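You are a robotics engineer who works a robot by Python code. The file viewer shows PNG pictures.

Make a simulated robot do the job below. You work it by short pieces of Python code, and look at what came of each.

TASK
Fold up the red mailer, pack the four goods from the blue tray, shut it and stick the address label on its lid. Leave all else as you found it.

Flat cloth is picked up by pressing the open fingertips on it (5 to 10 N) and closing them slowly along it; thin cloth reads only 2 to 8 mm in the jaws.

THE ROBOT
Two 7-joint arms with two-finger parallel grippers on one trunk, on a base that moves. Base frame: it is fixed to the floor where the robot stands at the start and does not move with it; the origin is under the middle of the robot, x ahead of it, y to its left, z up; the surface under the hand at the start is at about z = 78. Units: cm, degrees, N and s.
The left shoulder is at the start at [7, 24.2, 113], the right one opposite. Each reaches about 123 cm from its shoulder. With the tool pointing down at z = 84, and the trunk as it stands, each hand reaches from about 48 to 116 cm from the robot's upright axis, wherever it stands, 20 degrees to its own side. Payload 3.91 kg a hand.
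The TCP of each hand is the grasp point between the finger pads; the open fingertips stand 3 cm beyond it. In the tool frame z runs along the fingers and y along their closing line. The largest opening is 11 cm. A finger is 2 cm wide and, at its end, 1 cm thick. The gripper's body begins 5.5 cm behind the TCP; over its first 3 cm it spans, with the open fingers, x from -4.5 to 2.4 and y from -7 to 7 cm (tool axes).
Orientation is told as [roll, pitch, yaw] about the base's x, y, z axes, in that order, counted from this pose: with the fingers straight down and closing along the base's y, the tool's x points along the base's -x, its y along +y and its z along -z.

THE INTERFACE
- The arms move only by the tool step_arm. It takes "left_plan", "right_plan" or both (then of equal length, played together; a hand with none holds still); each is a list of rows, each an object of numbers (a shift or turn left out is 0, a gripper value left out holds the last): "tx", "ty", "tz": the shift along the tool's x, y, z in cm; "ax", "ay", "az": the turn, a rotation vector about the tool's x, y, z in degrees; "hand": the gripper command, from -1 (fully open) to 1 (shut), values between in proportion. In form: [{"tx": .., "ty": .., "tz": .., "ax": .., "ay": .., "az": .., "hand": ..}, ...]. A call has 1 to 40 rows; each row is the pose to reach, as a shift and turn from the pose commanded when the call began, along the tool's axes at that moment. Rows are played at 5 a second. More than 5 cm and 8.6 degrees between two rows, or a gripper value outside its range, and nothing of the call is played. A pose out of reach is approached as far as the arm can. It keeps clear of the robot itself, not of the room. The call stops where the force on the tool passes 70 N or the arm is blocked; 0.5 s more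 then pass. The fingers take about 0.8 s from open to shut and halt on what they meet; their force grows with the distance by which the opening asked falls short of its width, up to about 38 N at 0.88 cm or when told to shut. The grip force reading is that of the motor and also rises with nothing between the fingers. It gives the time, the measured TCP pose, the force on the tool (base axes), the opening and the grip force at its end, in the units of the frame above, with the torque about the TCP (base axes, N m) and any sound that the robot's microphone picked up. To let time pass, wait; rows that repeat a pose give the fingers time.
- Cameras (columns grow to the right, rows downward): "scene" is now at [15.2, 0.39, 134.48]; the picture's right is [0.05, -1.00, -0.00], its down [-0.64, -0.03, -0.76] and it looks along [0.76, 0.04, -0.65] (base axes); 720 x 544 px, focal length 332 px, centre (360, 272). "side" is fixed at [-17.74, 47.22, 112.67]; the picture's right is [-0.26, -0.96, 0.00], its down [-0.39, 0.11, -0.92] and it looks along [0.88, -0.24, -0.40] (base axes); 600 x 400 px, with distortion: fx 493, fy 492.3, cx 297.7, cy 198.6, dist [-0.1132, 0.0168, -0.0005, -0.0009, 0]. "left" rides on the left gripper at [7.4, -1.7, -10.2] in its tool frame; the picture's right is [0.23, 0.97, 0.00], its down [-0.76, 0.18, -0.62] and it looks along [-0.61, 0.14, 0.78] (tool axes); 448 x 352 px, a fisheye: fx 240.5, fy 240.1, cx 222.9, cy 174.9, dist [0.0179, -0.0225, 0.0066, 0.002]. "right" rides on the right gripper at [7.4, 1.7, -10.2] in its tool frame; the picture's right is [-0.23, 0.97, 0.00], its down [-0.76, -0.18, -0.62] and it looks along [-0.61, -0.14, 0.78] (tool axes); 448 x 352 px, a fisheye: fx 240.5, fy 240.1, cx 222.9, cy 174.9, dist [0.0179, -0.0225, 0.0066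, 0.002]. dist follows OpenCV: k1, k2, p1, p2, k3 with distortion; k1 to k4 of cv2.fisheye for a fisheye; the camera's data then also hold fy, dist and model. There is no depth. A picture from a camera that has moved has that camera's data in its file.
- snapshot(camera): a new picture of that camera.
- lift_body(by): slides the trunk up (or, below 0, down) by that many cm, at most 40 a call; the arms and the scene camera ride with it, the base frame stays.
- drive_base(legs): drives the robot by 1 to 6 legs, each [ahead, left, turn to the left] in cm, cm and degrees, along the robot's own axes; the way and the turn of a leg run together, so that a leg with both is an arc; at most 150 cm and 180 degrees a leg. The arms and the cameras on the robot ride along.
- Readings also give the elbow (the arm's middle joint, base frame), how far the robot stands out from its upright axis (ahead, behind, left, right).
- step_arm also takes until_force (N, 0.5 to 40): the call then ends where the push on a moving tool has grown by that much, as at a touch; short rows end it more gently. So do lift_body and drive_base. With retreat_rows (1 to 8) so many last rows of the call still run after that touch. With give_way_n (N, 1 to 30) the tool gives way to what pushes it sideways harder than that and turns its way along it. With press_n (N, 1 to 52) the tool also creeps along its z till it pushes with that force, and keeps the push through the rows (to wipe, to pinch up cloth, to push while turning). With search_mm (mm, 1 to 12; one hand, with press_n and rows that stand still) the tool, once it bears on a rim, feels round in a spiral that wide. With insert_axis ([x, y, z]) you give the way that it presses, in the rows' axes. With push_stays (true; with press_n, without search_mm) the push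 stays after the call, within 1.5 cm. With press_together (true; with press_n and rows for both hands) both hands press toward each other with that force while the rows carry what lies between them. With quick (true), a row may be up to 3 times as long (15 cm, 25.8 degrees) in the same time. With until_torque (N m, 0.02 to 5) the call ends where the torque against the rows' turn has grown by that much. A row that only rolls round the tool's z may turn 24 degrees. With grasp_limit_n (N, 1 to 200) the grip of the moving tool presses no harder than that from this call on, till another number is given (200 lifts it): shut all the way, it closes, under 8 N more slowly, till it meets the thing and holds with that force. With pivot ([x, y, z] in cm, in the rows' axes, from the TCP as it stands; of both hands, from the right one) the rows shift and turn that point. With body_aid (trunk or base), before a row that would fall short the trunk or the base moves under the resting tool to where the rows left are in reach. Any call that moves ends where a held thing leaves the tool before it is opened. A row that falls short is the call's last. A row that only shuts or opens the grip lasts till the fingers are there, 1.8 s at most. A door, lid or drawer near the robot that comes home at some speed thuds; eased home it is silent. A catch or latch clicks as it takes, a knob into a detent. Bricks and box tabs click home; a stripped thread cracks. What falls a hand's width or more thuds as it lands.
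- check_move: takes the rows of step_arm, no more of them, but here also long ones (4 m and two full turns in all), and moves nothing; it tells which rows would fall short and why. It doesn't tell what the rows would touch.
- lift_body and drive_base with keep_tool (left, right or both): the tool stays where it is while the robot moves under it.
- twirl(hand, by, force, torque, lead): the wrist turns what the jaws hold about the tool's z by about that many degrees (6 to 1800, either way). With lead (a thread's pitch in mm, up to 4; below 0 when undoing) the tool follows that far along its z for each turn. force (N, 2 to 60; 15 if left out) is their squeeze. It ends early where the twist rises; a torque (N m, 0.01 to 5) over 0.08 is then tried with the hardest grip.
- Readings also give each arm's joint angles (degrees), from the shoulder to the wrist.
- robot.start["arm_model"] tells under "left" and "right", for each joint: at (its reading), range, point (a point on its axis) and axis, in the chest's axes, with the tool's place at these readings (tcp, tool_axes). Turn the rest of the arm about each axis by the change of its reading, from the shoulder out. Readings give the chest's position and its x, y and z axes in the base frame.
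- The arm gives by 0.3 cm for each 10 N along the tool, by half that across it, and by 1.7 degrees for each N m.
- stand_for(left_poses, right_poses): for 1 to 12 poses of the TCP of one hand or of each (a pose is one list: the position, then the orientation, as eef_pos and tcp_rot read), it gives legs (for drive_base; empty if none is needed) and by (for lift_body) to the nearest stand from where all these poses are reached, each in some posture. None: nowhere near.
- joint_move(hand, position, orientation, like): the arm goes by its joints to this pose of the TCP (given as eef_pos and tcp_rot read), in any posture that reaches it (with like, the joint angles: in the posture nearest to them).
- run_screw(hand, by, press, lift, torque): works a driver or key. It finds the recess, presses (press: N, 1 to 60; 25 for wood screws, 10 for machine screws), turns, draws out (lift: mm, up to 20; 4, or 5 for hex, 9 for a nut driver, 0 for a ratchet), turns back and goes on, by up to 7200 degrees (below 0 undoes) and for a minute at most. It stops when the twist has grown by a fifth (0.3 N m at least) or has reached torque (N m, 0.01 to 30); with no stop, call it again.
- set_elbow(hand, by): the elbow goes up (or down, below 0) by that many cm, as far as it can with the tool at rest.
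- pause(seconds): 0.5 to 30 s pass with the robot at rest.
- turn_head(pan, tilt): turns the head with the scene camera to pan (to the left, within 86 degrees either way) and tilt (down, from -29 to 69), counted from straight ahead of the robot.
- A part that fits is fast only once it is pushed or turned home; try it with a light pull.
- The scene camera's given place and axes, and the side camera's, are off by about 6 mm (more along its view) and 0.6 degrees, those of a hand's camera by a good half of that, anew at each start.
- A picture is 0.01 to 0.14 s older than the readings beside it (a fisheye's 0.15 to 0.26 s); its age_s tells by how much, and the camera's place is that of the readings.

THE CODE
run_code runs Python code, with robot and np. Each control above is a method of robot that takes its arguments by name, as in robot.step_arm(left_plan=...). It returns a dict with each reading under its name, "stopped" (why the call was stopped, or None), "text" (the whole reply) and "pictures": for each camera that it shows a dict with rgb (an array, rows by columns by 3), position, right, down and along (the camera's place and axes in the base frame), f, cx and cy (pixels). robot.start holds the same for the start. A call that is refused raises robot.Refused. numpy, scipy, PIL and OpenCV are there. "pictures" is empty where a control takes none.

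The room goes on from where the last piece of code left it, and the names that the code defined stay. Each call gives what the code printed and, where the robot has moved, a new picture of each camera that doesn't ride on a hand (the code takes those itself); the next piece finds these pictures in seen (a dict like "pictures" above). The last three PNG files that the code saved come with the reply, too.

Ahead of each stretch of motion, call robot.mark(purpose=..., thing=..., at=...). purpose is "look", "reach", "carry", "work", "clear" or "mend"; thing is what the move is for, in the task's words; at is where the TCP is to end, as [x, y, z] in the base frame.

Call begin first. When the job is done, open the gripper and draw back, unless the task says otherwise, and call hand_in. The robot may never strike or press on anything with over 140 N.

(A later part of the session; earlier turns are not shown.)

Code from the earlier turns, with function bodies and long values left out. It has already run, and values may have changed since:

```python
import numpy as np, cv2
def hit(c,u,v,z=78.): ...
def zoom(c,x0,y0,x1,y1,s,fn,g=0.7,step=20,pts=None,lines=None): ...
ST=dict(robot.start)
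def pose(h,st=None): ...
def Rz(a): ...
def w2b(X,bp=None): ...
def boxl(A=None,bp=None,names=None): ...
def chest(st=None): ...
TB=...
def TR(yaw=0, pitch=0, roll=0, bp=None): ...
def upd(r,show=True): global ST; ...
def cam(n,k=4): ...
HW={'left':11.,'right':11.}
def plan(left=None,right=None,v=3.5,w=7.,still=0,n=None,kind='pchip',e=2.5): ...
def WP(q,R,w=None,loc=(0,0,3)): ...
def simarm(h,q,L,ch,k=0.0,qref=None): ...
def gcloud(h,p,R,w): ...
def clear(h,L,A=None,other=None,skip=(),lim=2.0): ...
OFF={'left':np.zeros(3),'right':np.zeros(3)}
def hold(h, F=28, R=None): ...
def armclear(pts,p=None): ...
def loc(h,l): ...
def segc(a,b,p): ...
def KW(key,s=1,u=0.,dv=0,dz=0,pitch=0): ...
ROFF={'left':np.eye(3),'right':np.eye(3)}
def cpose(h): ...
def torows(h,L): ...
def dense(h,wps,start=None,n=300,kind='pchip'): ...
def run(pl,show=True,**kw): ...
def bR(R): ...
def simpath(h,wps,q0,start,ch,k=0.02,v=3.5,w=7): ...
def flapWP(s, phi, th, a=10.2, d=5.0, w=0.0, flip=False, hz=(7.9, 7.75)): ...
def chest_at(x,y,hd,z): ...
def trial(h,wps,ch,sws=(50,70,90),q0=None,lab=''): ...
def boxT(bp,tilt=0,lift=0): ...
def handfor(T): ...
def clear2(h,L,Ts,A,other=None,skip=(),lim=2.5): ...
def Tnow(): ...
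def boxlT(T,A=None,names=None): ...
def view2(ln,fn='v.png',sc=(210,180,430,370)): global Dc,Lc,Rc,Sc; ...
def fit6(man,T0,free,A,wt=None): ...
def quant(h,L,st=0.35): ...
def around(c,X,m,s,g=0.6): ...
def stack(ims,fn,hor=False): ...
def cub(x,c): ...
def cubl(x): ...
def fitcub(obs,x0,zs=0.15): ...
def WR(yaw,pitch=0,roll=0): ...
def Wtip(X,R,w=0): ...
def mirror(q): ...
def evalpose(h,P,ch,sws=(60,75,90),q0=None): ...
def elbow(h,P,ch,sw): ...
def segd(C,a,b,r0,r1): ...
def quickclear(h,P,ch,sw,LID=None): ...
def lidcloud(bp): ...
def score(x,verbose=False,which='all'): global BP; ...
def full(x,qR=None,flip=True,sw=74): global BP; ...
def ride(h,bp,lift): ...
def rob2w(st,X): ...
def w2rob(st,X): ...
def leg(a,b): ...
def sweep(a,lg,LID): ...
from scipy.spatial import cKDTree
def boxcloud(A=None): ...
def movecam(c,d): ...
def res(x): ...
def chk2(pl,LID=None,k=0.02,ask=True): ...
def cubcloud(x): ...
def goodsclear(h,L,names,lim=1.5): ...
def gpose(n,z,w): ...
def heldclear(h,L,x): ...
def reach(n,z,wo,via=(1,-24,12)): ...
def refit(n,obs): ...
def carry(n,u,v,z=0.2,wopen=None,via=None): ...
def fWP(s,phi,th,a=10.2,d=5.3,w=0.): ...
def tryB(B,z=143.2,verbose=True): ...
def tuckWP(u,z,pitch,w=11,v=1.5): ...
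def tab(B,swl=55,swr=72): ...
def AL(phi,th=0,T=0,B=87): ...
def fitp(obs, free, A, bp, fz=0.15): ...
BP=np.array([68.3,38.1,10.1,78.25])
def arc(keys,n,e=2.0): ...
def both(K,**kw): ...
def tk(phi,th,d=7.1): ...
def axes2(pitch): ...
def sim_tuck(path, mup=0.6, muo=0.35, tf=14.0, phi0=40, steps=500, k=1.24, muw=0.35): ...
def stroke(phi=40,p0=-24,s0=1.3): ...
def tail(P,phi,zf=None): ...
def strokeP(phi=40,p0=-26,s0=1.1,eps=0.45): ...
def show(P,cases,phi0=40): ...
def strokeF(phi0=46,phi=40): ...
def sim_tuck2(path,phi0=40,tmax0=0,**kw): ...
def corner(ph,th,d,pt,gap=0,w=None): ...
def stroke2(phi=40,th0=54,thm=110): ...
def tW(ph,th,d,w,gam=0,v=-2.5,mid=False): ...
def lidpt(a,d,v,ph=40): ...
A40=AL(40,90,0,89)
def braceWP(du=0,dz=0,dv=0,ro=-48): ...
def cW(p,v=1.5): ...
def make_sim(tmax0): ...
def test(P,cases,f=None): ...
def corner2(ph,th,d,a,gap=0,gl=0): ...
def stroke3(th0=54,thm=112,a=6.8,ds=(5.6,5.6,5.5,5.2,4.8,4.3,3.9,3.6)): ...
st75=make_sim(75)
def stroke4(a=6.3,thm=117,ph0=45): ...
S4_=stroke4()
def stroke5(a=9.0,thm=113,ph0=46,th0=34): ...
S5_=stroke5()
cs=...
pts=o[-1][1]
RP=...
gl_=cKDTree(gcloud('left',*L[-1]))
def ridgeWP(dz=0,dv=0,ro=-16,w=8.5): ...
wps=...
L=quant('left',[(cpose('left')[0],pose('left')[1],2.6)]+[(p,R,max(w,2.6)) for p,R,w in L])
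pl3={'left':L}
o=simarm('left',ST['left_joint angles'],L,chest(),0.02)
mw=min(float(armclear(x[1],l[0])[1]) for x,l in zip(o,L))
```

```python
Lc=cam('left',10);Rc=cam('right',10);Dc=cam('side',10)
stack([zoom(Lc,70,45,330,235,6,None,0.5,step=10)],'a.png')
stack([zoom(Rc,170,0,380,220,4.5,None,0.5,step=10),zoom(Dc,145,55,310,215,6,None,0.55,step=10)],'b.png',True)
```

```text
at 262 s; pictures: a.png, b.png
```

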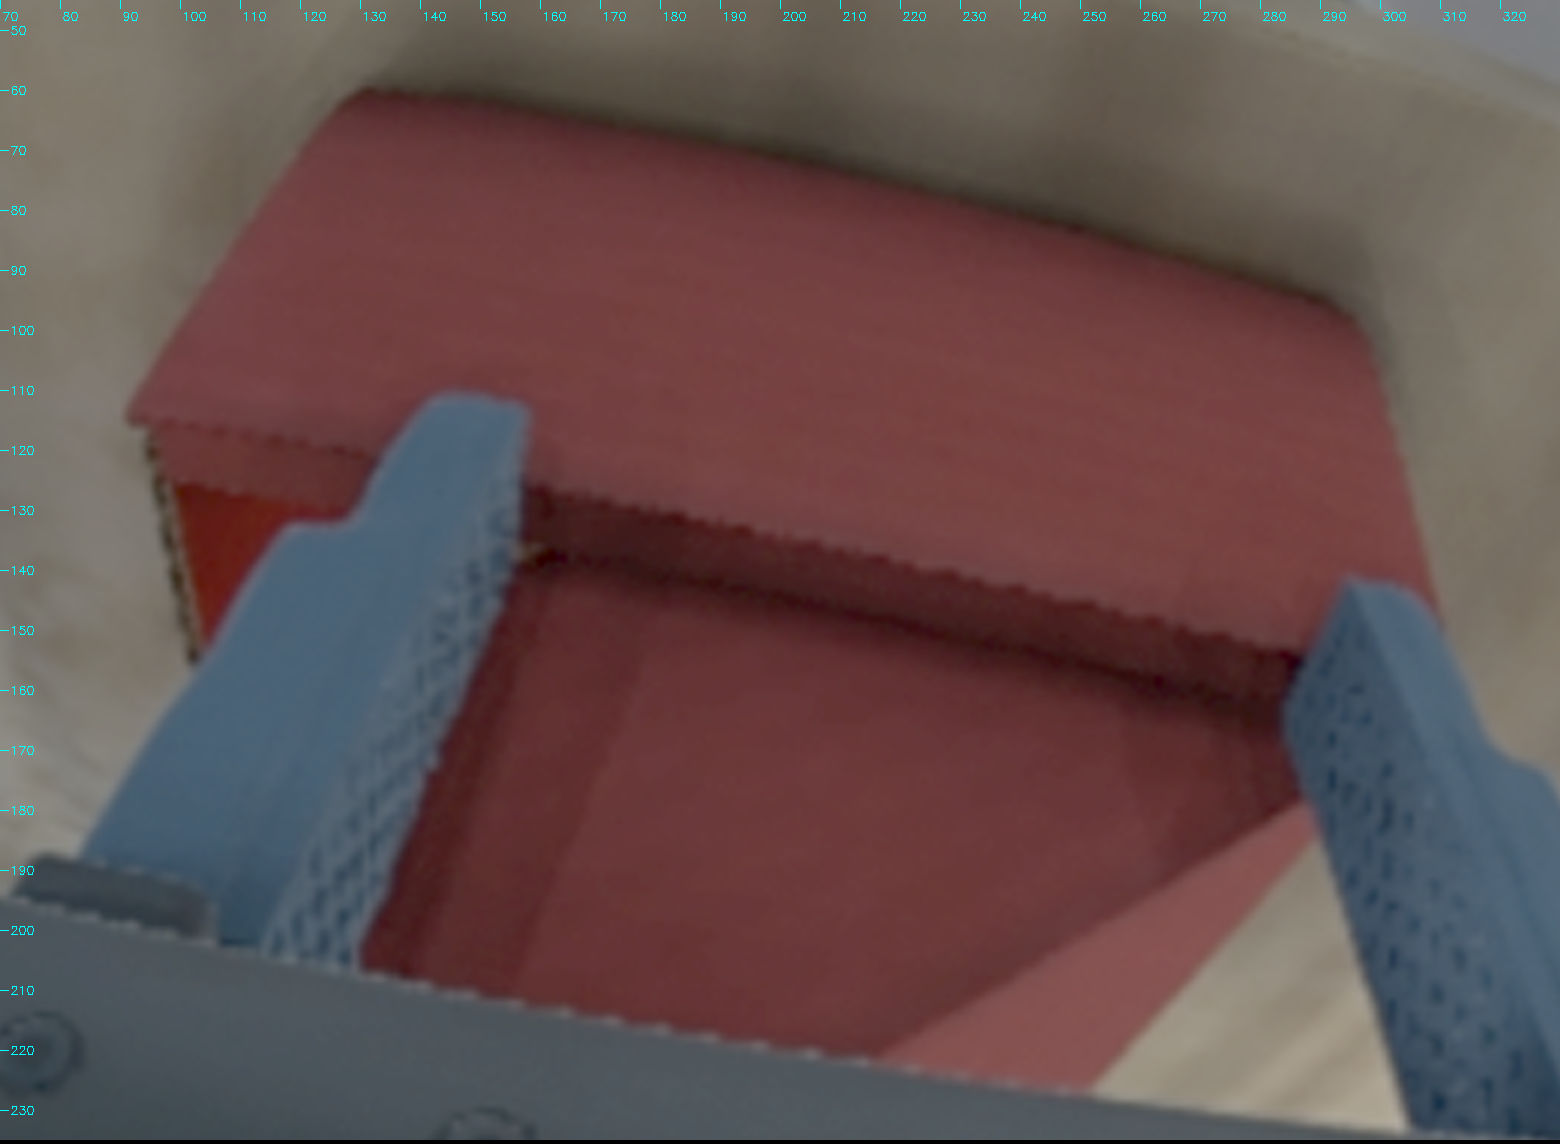

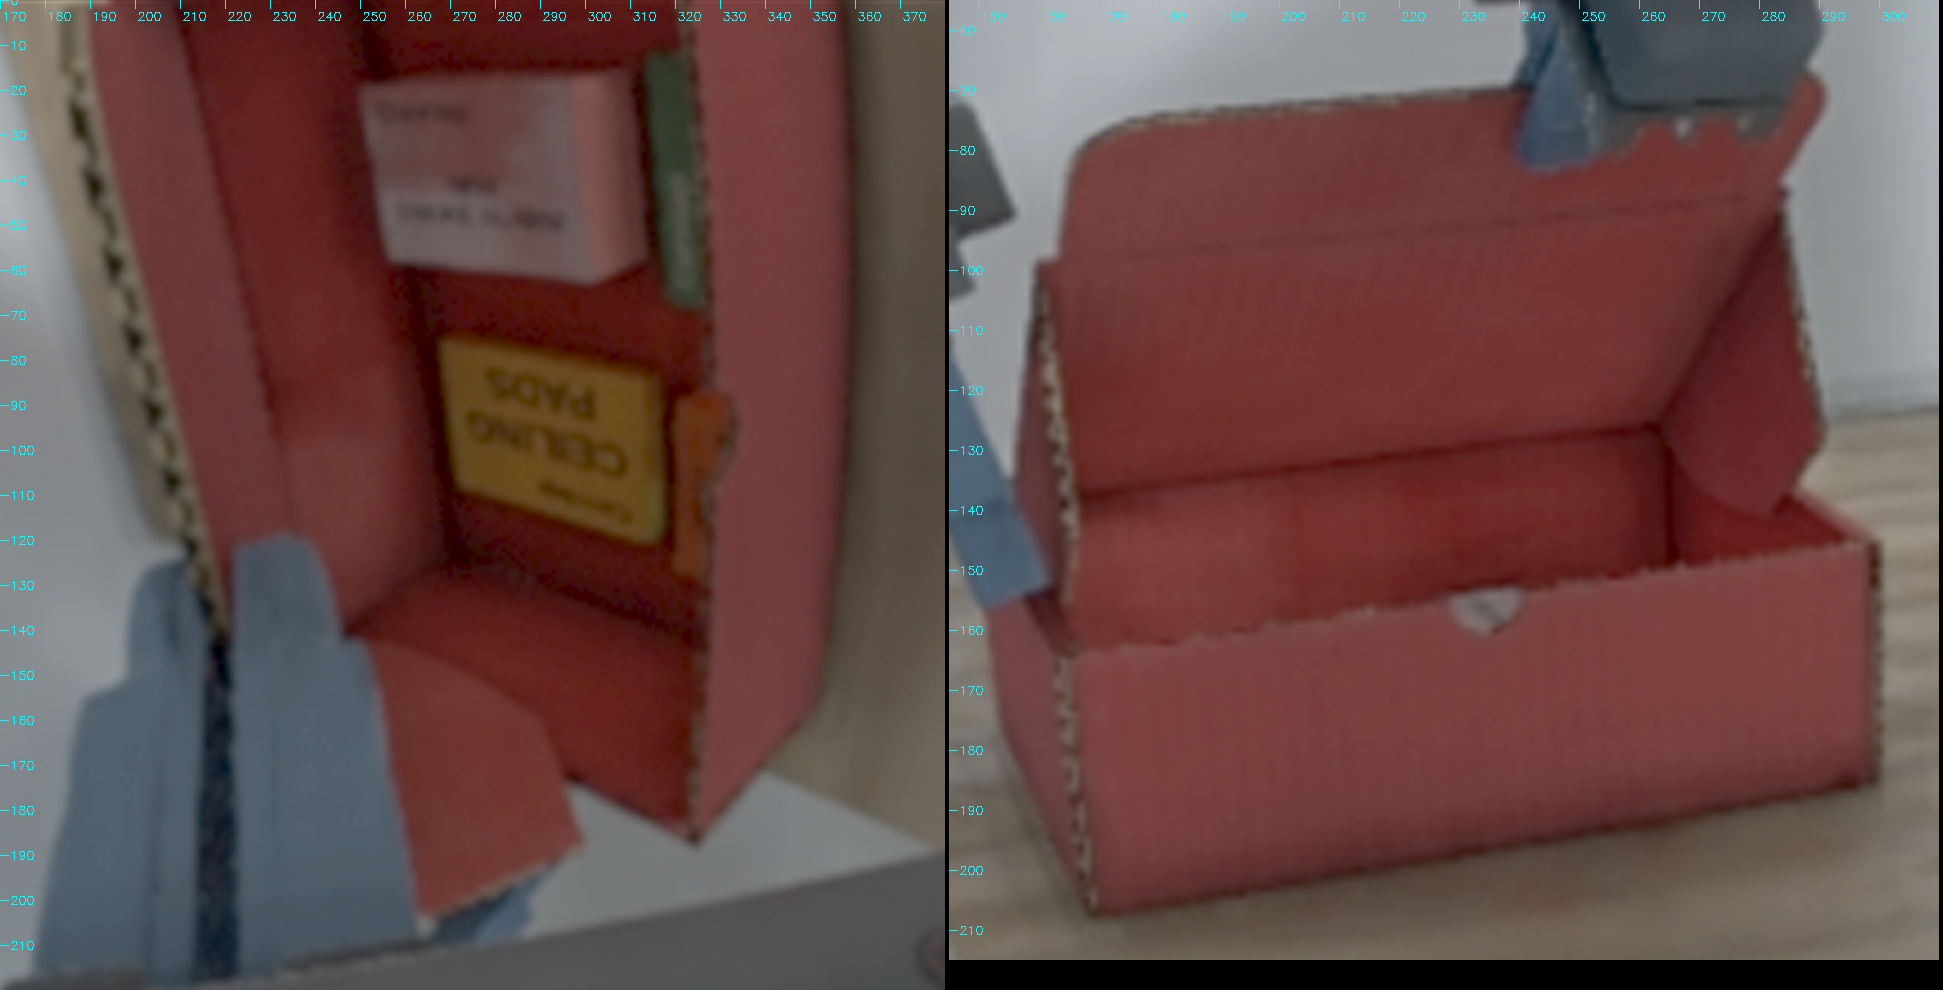

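```python
oL=[(Lc,None,(-7.95,12.2,-.15),(129,59.7)),(Lc,None,(7.95,12.2,-.15),(297.5,97)),(Lc,None,(-7.95,12.2,7.8),(91,114.5)),(Lc,None,(-7.7,11.25,7.85),(99,125.3))]
oR=[(Rc,None,(-7.95,12.1,7.8),(324.5,187.5)),(Rc,None,(-8.05,11.8,-.1),(350.5,157)),(Rc,None,(7.75,11.3,.15),(271,125.5)),(Rc,'dl',(28,17.75),(299.5,188)),(Rc,'dl',(30.3,11),(263,204))]
oD=[(Dc,None,(-7.95,12.1,-.15),(168.5,207.8)),(Dc,None,(-7.95,-12.2,-.15),(300,185.5)),(Dc,None,(-7.95,-12.2,7.8),(300.5,144)),(Dc,None,(-7.95,12.05,7.8),(164.5,164)),(Dc,'lid',(31,11),(159.8,98.3)),(Dc,'lid',(31,-11),(284.5,86)),(Dc,'dr',(28,-17.75),(291,128.5)),(Dc,'dl',(28,17.75),(165,156))]
fitp(oL,[],A40,BP);fitp(oR,['lid'],A40,BP);fitp(oD,['lid'],A40,BP);A_,bp_=fitp(oL+oR+oD,['lid','B'],A40,BP)
for nm,px in[('ridge outer',[(170,127.5),(270,150.5)]),('ridge inner',[(170,139.5),(270,163)])]:
    print(nm,[w2b(hit(Lc,*p,78.25+7.7)) for p in px])
print('finger inner edge',loc('left',(-1,-4.7,3)),loc('left',(-1,4.7,3)),'outer',loc('left',(1,-4.7,3)))
```

```text
fit [68.87 37.79  8.48 77.98] shift(b) [ 0.5 -0.4] {} res [ 1.  -1.6  0.  -0.1  0.3  0.5 -2.9  0.7]
fit [69.63 38.56  9.19 77.97] shift(b) [1.39 0.21] {'lid': 59.0} res [-1.1  1.3  1.  -0.6 -0.9  0.   8.5 -8.2 -1.2  3.2]
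fit [68.38 38.11  8.89 78.28] shift(b) [ 0.08 -0.  ] {'lid': 51.8} res [  0.3   0.7   0.7  -0.3   0.1   0.1  -0.8  -0.2  -0.4   0.8   0.2   0.8  -1.5  -0.2   1.1 -11.6]
fit [68.93 37.97  8.28 78.14] shift(b) [ 0.6  -0.24] {'lid': 53.1, 'B': 87.9} res [  1.8  -2.4   2.2   0.2   0.6   0.2  -2.6   0.6   2.3   2.1   4.3  -0.5   0.7  -1.6   1.5  -1.1 -15.    7.    0.4  -0.2   0.4  -0.5  -0.2   0.1  -0.6  -0.8   0.1   0.9   0.    1.2  -1.9  -0.    1.4 -11.9]
ridge outer [array([-1.52, 12.18,  7.7 ]), array([ 5.19, 11.87,  7.7 ])]
ridge inner [array([-1.47, 11.07,  7.7 ]), array([ 5.68, 10.62,  7.7 ])]
finger inner edge [-2.77 11.46  8.44] [ 6.63 11.42  8.47] outer [-2.76 13.39  7.88]
at 262 s; pictures: none, as the robot has not moved
```

```python
import inspect
BPn=np.array([68.8,37.9,8.6,78.25])
A=AL(39.5,95,0,88)
view2(boxl(A,BPn),'v.png')
view2([], 'v0.png')
```

```text
at 262 s; pictures: v.png, v0.png
```

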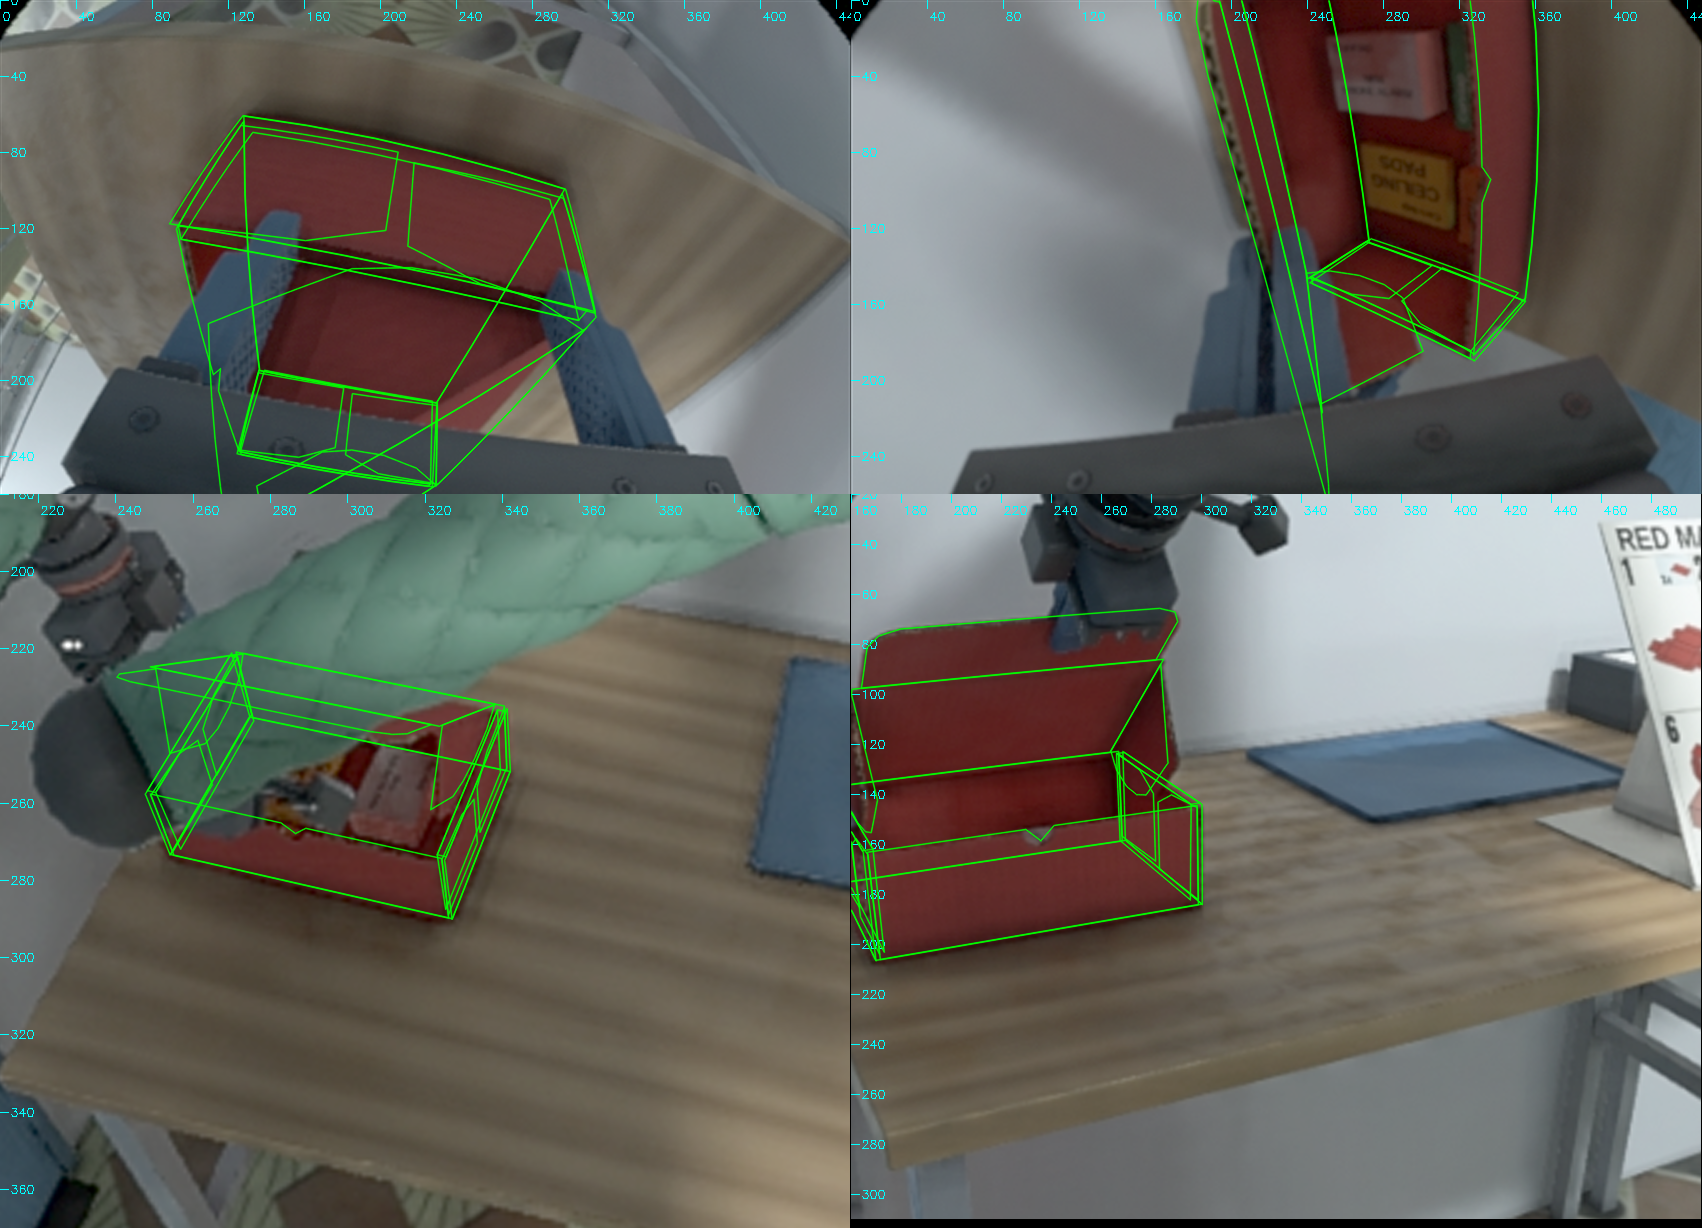

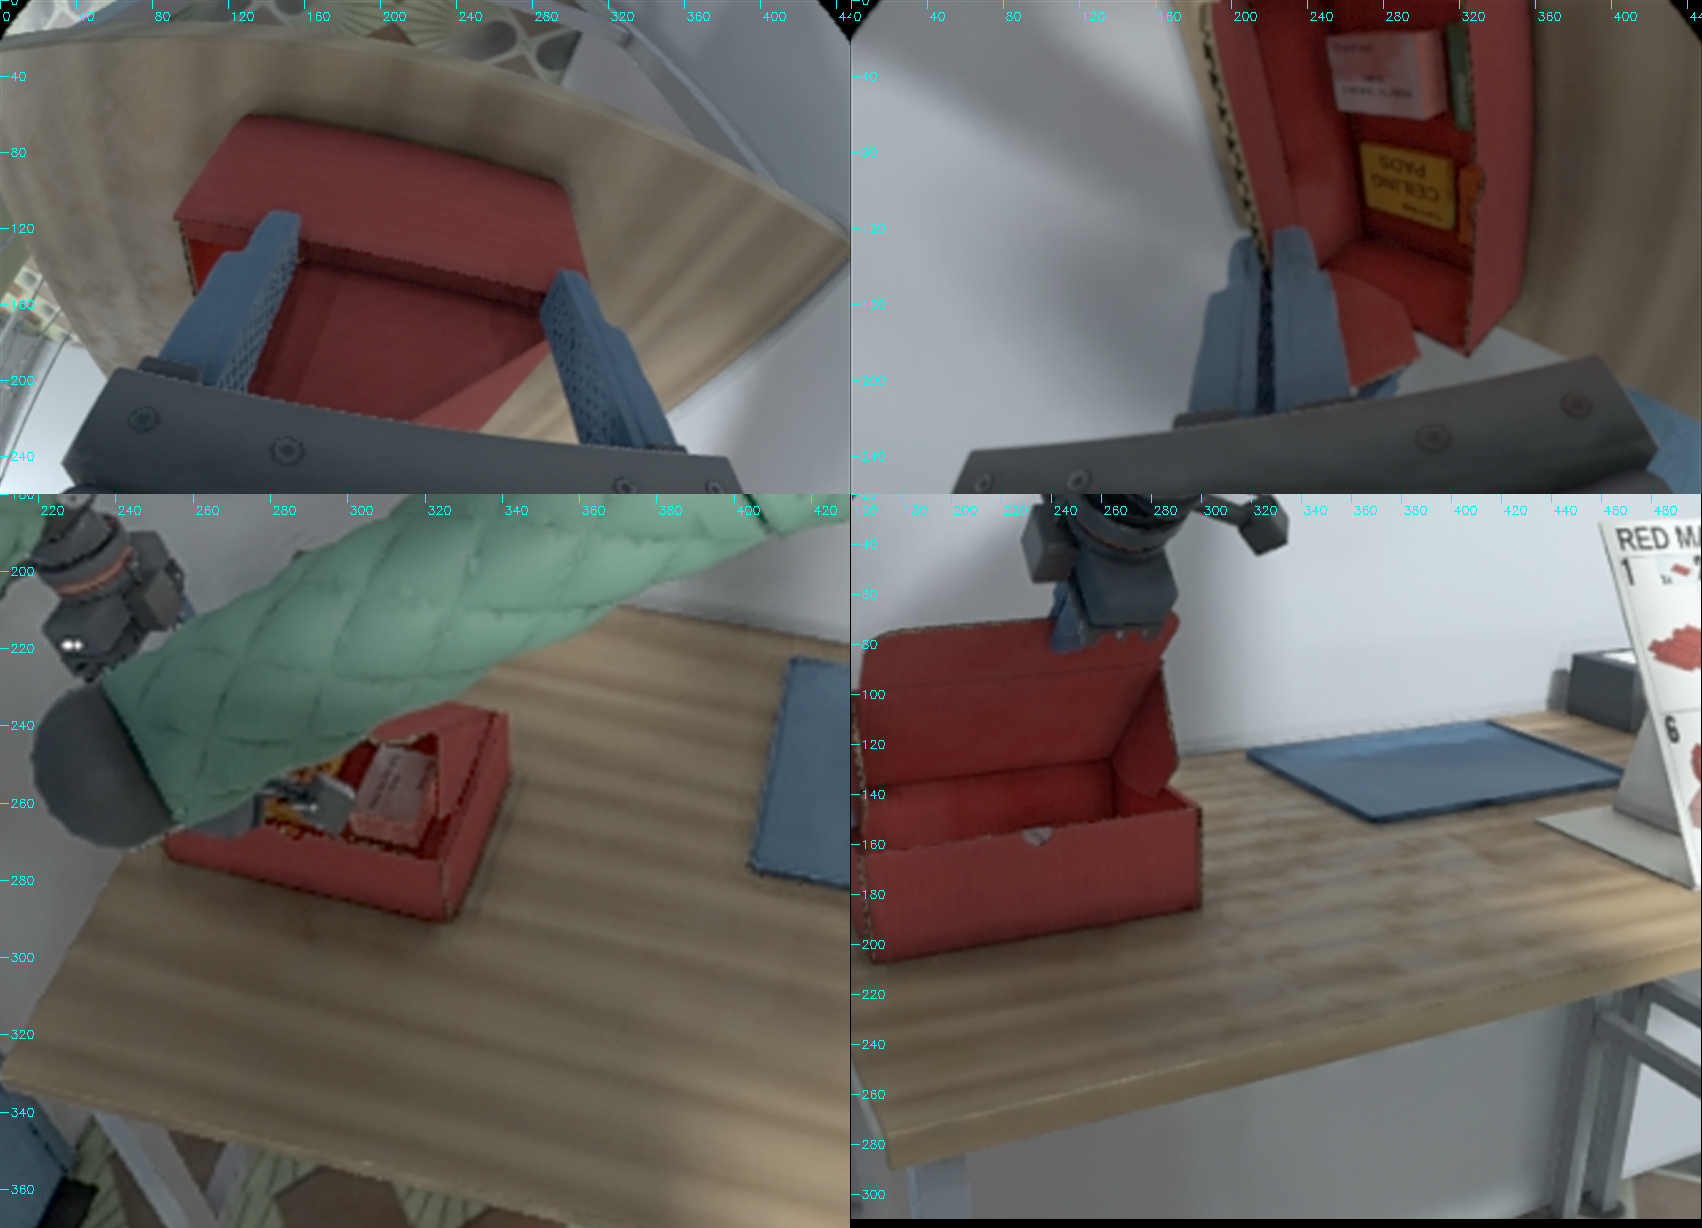

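```python
BP=np.array([68.8,37.9,8.6,78.25])
p,R=pose('left');w=HW['left']
print(w,OFF,ROFF)
for y in(-w/2-1,-w/2,w/2,w/2+1):
    print(y,[w2b(p+R@[x,y,3]).round(2) for x in(-1,1)])
q=ridgeWP()
for y in(-w/2-1,w/2+1):
    print('tgt',y,[w2b(q[0]+q[1]@[x,y,3]).round(2) for x in(-1,1)])
p,R=pose('right');print(w2b(p+R@[0,0,3]),Rz(-BP[2])@R)
print(tk(39.5,0,4.7),tk(39,0,4.7))
upd({'text':''})
```

```text
8.5 {'left': array([0., 0., 0.]), 'right': array([0., 0., 0.])} {'left': array([[1., 0., 0.],
       [0., 1., 0.],
       [0., 0., 1.]]), 'right': array([[1., 0., 0.],
       [0., 1., 0.],
       [0., 0., 1.]])}
-5.25 [array([-4.08, 11.65,  8.44]), array([-4.12, 13.57,  7.88])]
-4.25 [array([-3.08, 11.67,  8.44]), array([-3.12, 13.59,  7.89])]
4.25 [array([ 5.42, 11.86,  8.47]), array([ 5.38, 13.78,  7.91])]
5.25 [array([ 6.42, 11.88,  8.47]), array([ 6.38, 13.8 ,  7.92])]
tgt -5.25 [array([-3.05, 11.48,  7.93]), array([-3.05, 13.4 ,  7.38])]
tgt 5.25 [array([ 7.45, 11.48,  7.93]), array([ 7.45, 13.4 ,  7.38])]
[-7.64 -2.29 20.34] [[ 0.02 -0.64  0.77]
 [-1.   -0.01  0.02]
 [-0.01 -0.77 -0.64]]
[-7.37 20.35] [-7.48 20.22]
t None stopped: None
  left tip(b) [ 1.15 12.72  8.18] rpy [  0.2 -16.1 -80.2] F(b) [-0.43  0.47  0.  ] T [0. 0. 0.] w 8.44 gf 0.0 
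     el [15.85, 55.42, 111.63] q [33.6, 45.2, -37.0, 80.4, 68.9, -85.2, -78.1]
  right tip(b) [-7.64 -2.29 20.34] rpy [-50.3  -0.3  99.8] F(b) [ 0.5  -0.68  2.  ] T [ 0.12 -0.12 -0.11] w 0.23 gf 16.8 
     el [62.04, -8.43, 139.07] q [87.8, -9.5, -121.0, 93.6, 38.0, -84.3, 35.8]
  >> 
at 262 s; pictures: none, as the robot has not moved
```

```python
tg=WP((1.5,12.3,7.85),TR(-90,0,-16),8.5,(-0.25,0,3))
robot.mark(purpose='work',thing='red mailer (hold it down by its left wall)',at=[round(float(a),1) for a in tg[0]])
pl=plan(left=[tg],n=2)
r=run(pl)
r=hold('left',28)
view2(boxl(A),'v.png')
```

```text
t 262.2 stopped: None
  left tip(b) [ 1.66 12.69  7.87] rpy [  0.1 -16.2 -81.2] F(b) [0.01 0.1  0.  ] T [0.01 0.02 0.01] w 8.44 gf 0.1 
     el [16.74, 55.2, 111.48] q [34.1, 44.6, -37.3, 79.2, 68.9, -85.3, -79.6]
  right tip(b) [-7.65 -2.29 20.34] rpy [-50.3  -0.3  99.8] F(b) [-0.58  0.19  2.7 ] T [-0.   -0.16 -0.23] w 0.23 gf 16.7 
     el [62.04, -8.43, 139.07] q [87.8, -9.5, -121.0, 93.6, 38.0, -84.3, 35.8]
  >> left joints allow a turn about the tool's z of: [90.0, -290.0]
   left err(b) [0.15 0.16 0.09] swivel 61 clear [58.01  9.38 23.5 ] chest z 142.86
t 263.4 stopped: None
  left tip(b) [ 1.64 12.56  7.53] rpy [ -0.2 -17.  -81.2] F(b) [-4.71 -0.4  29.6 ] T [-0.46  0.3  -0.08] w 8.44 gf 0.2 
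     el [17.19, 54.8, 111.25] q [34.3, 44.1, -37.2, 77.7, 69.5, -85.2, -80.7]
  right tip(b) [-7.67 -2.3  20.31] rpy [-50.3  -0.3  99.8] F(b) [1.87 2.35 0.6 ] T [ 0.21 -0.12 -0.01] w 0.23 gf 16.5 
     el [61.9, -8.27, 138.98] q [87.6, -9.6, -121.1, 93.0, 38.0, -84.0, 35.6]
  >> left joints allow a turn about the tool's z of: [90.0, -290.0]
at 263 s; pictures: scene, side, v.png
```

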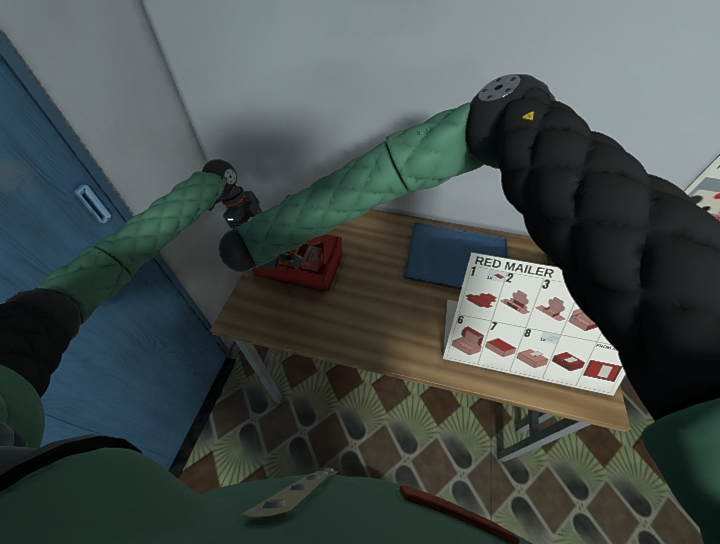

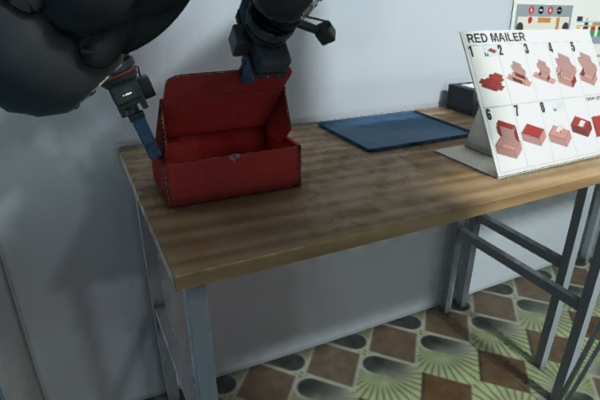

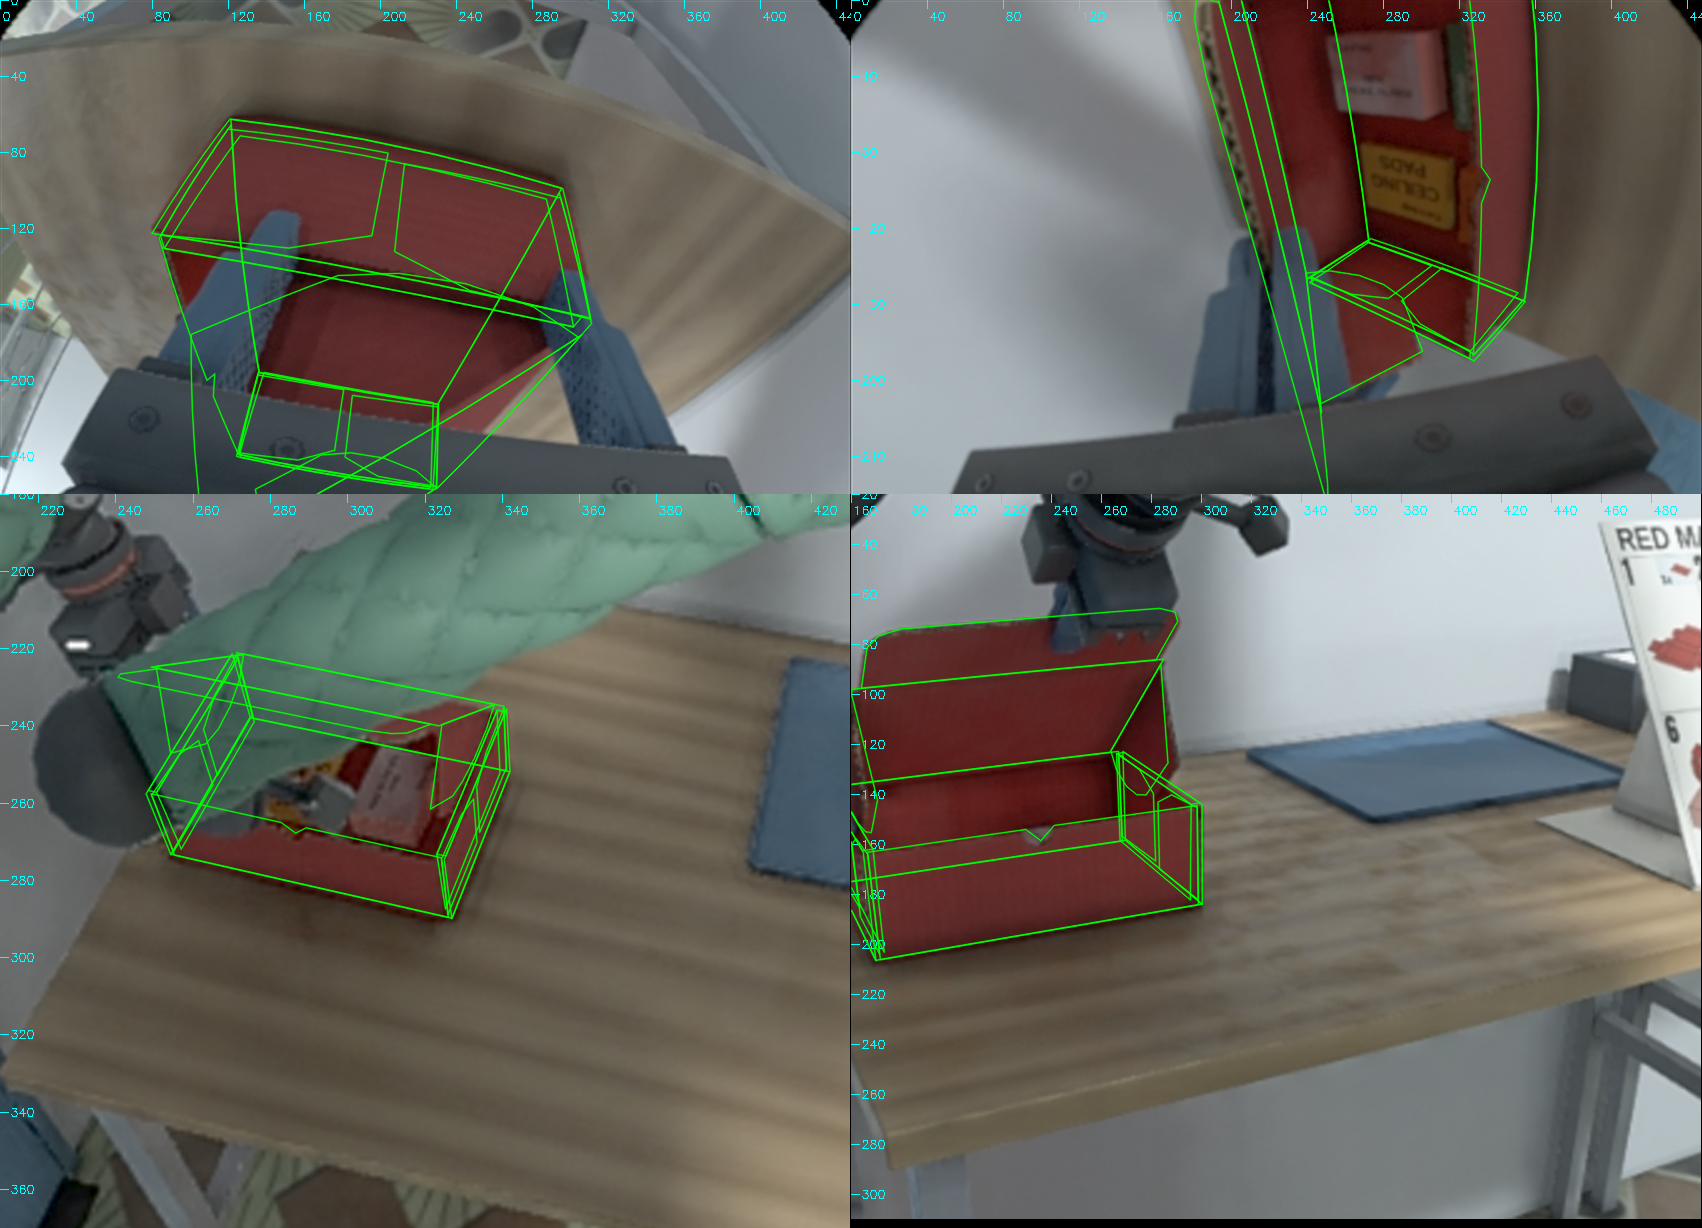

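```python
K=arc([(39,0),(43,24),(46,48),(47.5,70)],14)
L=[tW(ph,th,4.9,0,v=-2.3,mid=True) for ph,th in K]
pl={'right':L}
LID=boxcloud(AL(45,95,30,88))
chk2(pl,LID)
clear('right',L,lambda i:AL(K[i][0],95,K[i][1],88),skip=('T',),lim=4)
o=simarm('right',ST['right_joint angles'],L,chest(),0.02)
for x,l in zip(o,L): print(x[0].round(),w2b(x[1][5]).round(1),w2b(x[1][3]).round(1))
print(HW, [ (k,w2b(np.array(v)).round(1)) for k,v in TB.items()])
```

```text
{'right': 14} every row is in reach
   right arm card/leftwall/backwall/box [16.3 42.5 37.1 11.4] q [  69.  -19. -139.   68.  -13. -116.   40.] sw 116.0
right 14 near: {('low', 'z'): (1.32, 13)}
[  86.  -10. -121.   91.   36.  -85.   35.] [-25.   -2.3  33.8] [-14.1 -43.9  59.4]
[  85.  -10. -122.   91.   33.  -88.   36.] [-25.9  -2.3  32.6] [-14.4 -43.5  58.6]
[  84.  -11. -123.   91.   29.  -91.   38.] [-26.9  -2.3  30.9] [-14.7 -42.9  57.6]
[  83.  -12. -124.   90.   25.  -94.   39.] [-27.8  -2.3  29.1] [-15.2 -42.2  56.6]
[  82.  -13. -126.   89.   21.  -97.   40.] [-28.5  -2.3  27.1] [-15.6 -41.5  55.5]
[  81.  -14. -127.   88.   16. -100.   41.] [-29.   -2.3  25. ] [-16.2 -40.8  54.3]
[  79.  -15. -129.   86.   12. -103.   41.] [-29.4  -2.3  22.9] [-16.7 -40.1  53.1]
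[  78.  -16. -131.   84.    8. -105.   41.] [-29.5  -2.3  20.6] [-17.4 -39.5  51.8]
[  76.  -16. -132.   82.    4. -108.   42.] [-29.5  -2.3  18.3] [-18.  -38.9  50.5]
[  75.  -17. -134.   79.    0. -110.   42.] [-29.2  -2.3  15.9] [-18.8 -38.2  49.1]
[  73.  -18. -136.   76.   -4. -113.   42.] [-28.8  -2.3  13.4] [-19.6 -37.7  47.7]
[  71.  -19. -138.   72.   -8. -115.   42.] [-28.1  -2.3  11. ] [-20.5 -37.1  46.2]
[  70.  -19. -139.   69.  -11. -116.   41.] [-27.4  -2.3   9.2] [-21.2 -36.8  45. ]
[  69.  -19. -139.   68.  -13. -116.   40.] [-27.1  -2.3   8.6] [-21.5 -37.   44.2]
{'left': np.float64(8.5), 'right': 0} [('BL', array([30.3, 16.9, -0.2])), ('FL', array([-28.9,  15.5,  -0.2])), ('FR', array([-26.6, -92.9,  -0.2])), ('cL', array([-20.7, -48.6,  -0.2])), ('cR', array([-19.2, -91.1,  -0.2])), ('cf', array([ -1.5, -47.8,  -0.2]))]
at 263 s; pictures: scene, side
```

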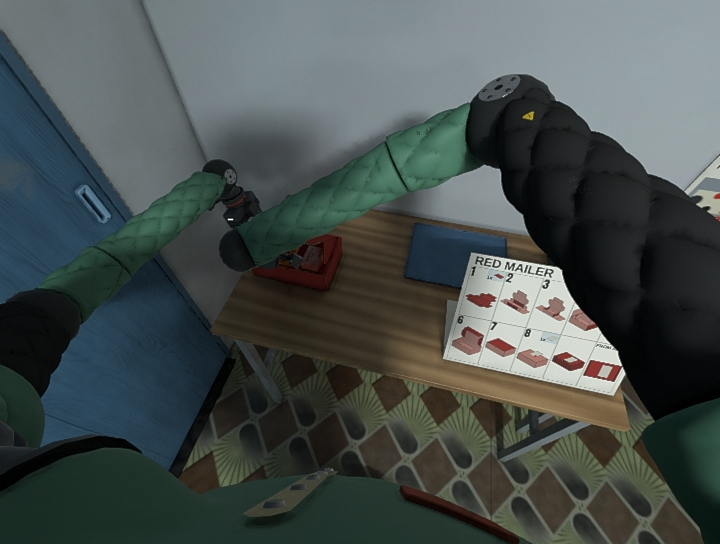

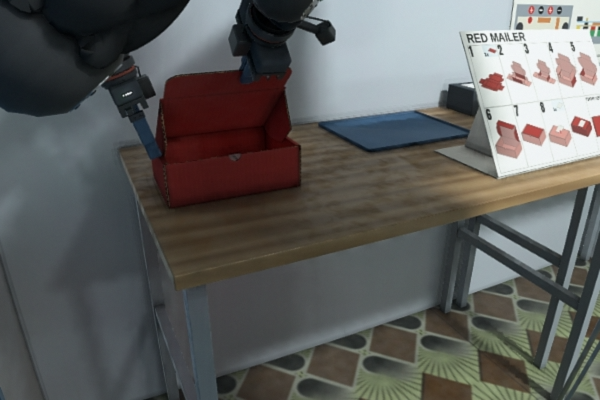

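```python
K=arc([(39,0),(43,24),(46,48),(47.5,69)],14)
L=[tW(ph,th,4.9,0,v=-2.3,mid=True) for ph,th in K]
robot.mark(purpose='work',thing='tuck flap of the red mailer (crease it)',at=[round(float(a),1) for a in L[-1][0]])
r=run({'right':L})
view2(boxl(AL(47.5,90,69,88)),'v.png',)
```

```text
t 266.5 stopped: None
  left tip(b) [ 1.66 12.57  7.52] rpy [ -0.2 -17.  -81.1] F(b) [-4.48 -0.84 28.1 ] T [-0.47  0.31  0.06] w 8.44 gf 0.4 
     el [17.25, 54.65, 111.34] q [34.4, 43.9, -37.2, 77.3, 69.5, -85.2, -80.8]
  right tip(b) [-6.99 -2.4  17.35] rpy [-111.3    0.3   99.1] F(b) [-2.41 -1.25  1.  ] T [ 0.09 -0.   -0.09] w 0.21 gf 16.3 
     el [53.92, -9.75, 114.8] q [59.9, -10.5, -121.5, 71.2, -37.1, -110.9, 26.0]
  >> right joints allow a turn about the tool's z of: [160.0, -210.0]
   right err(b) [-0.16 -0.13  0.24] swivel 93 clear [ 9.84 42.8  42.38] chest z 143.01
at 267 s; pictures: scene, side, v.png
```

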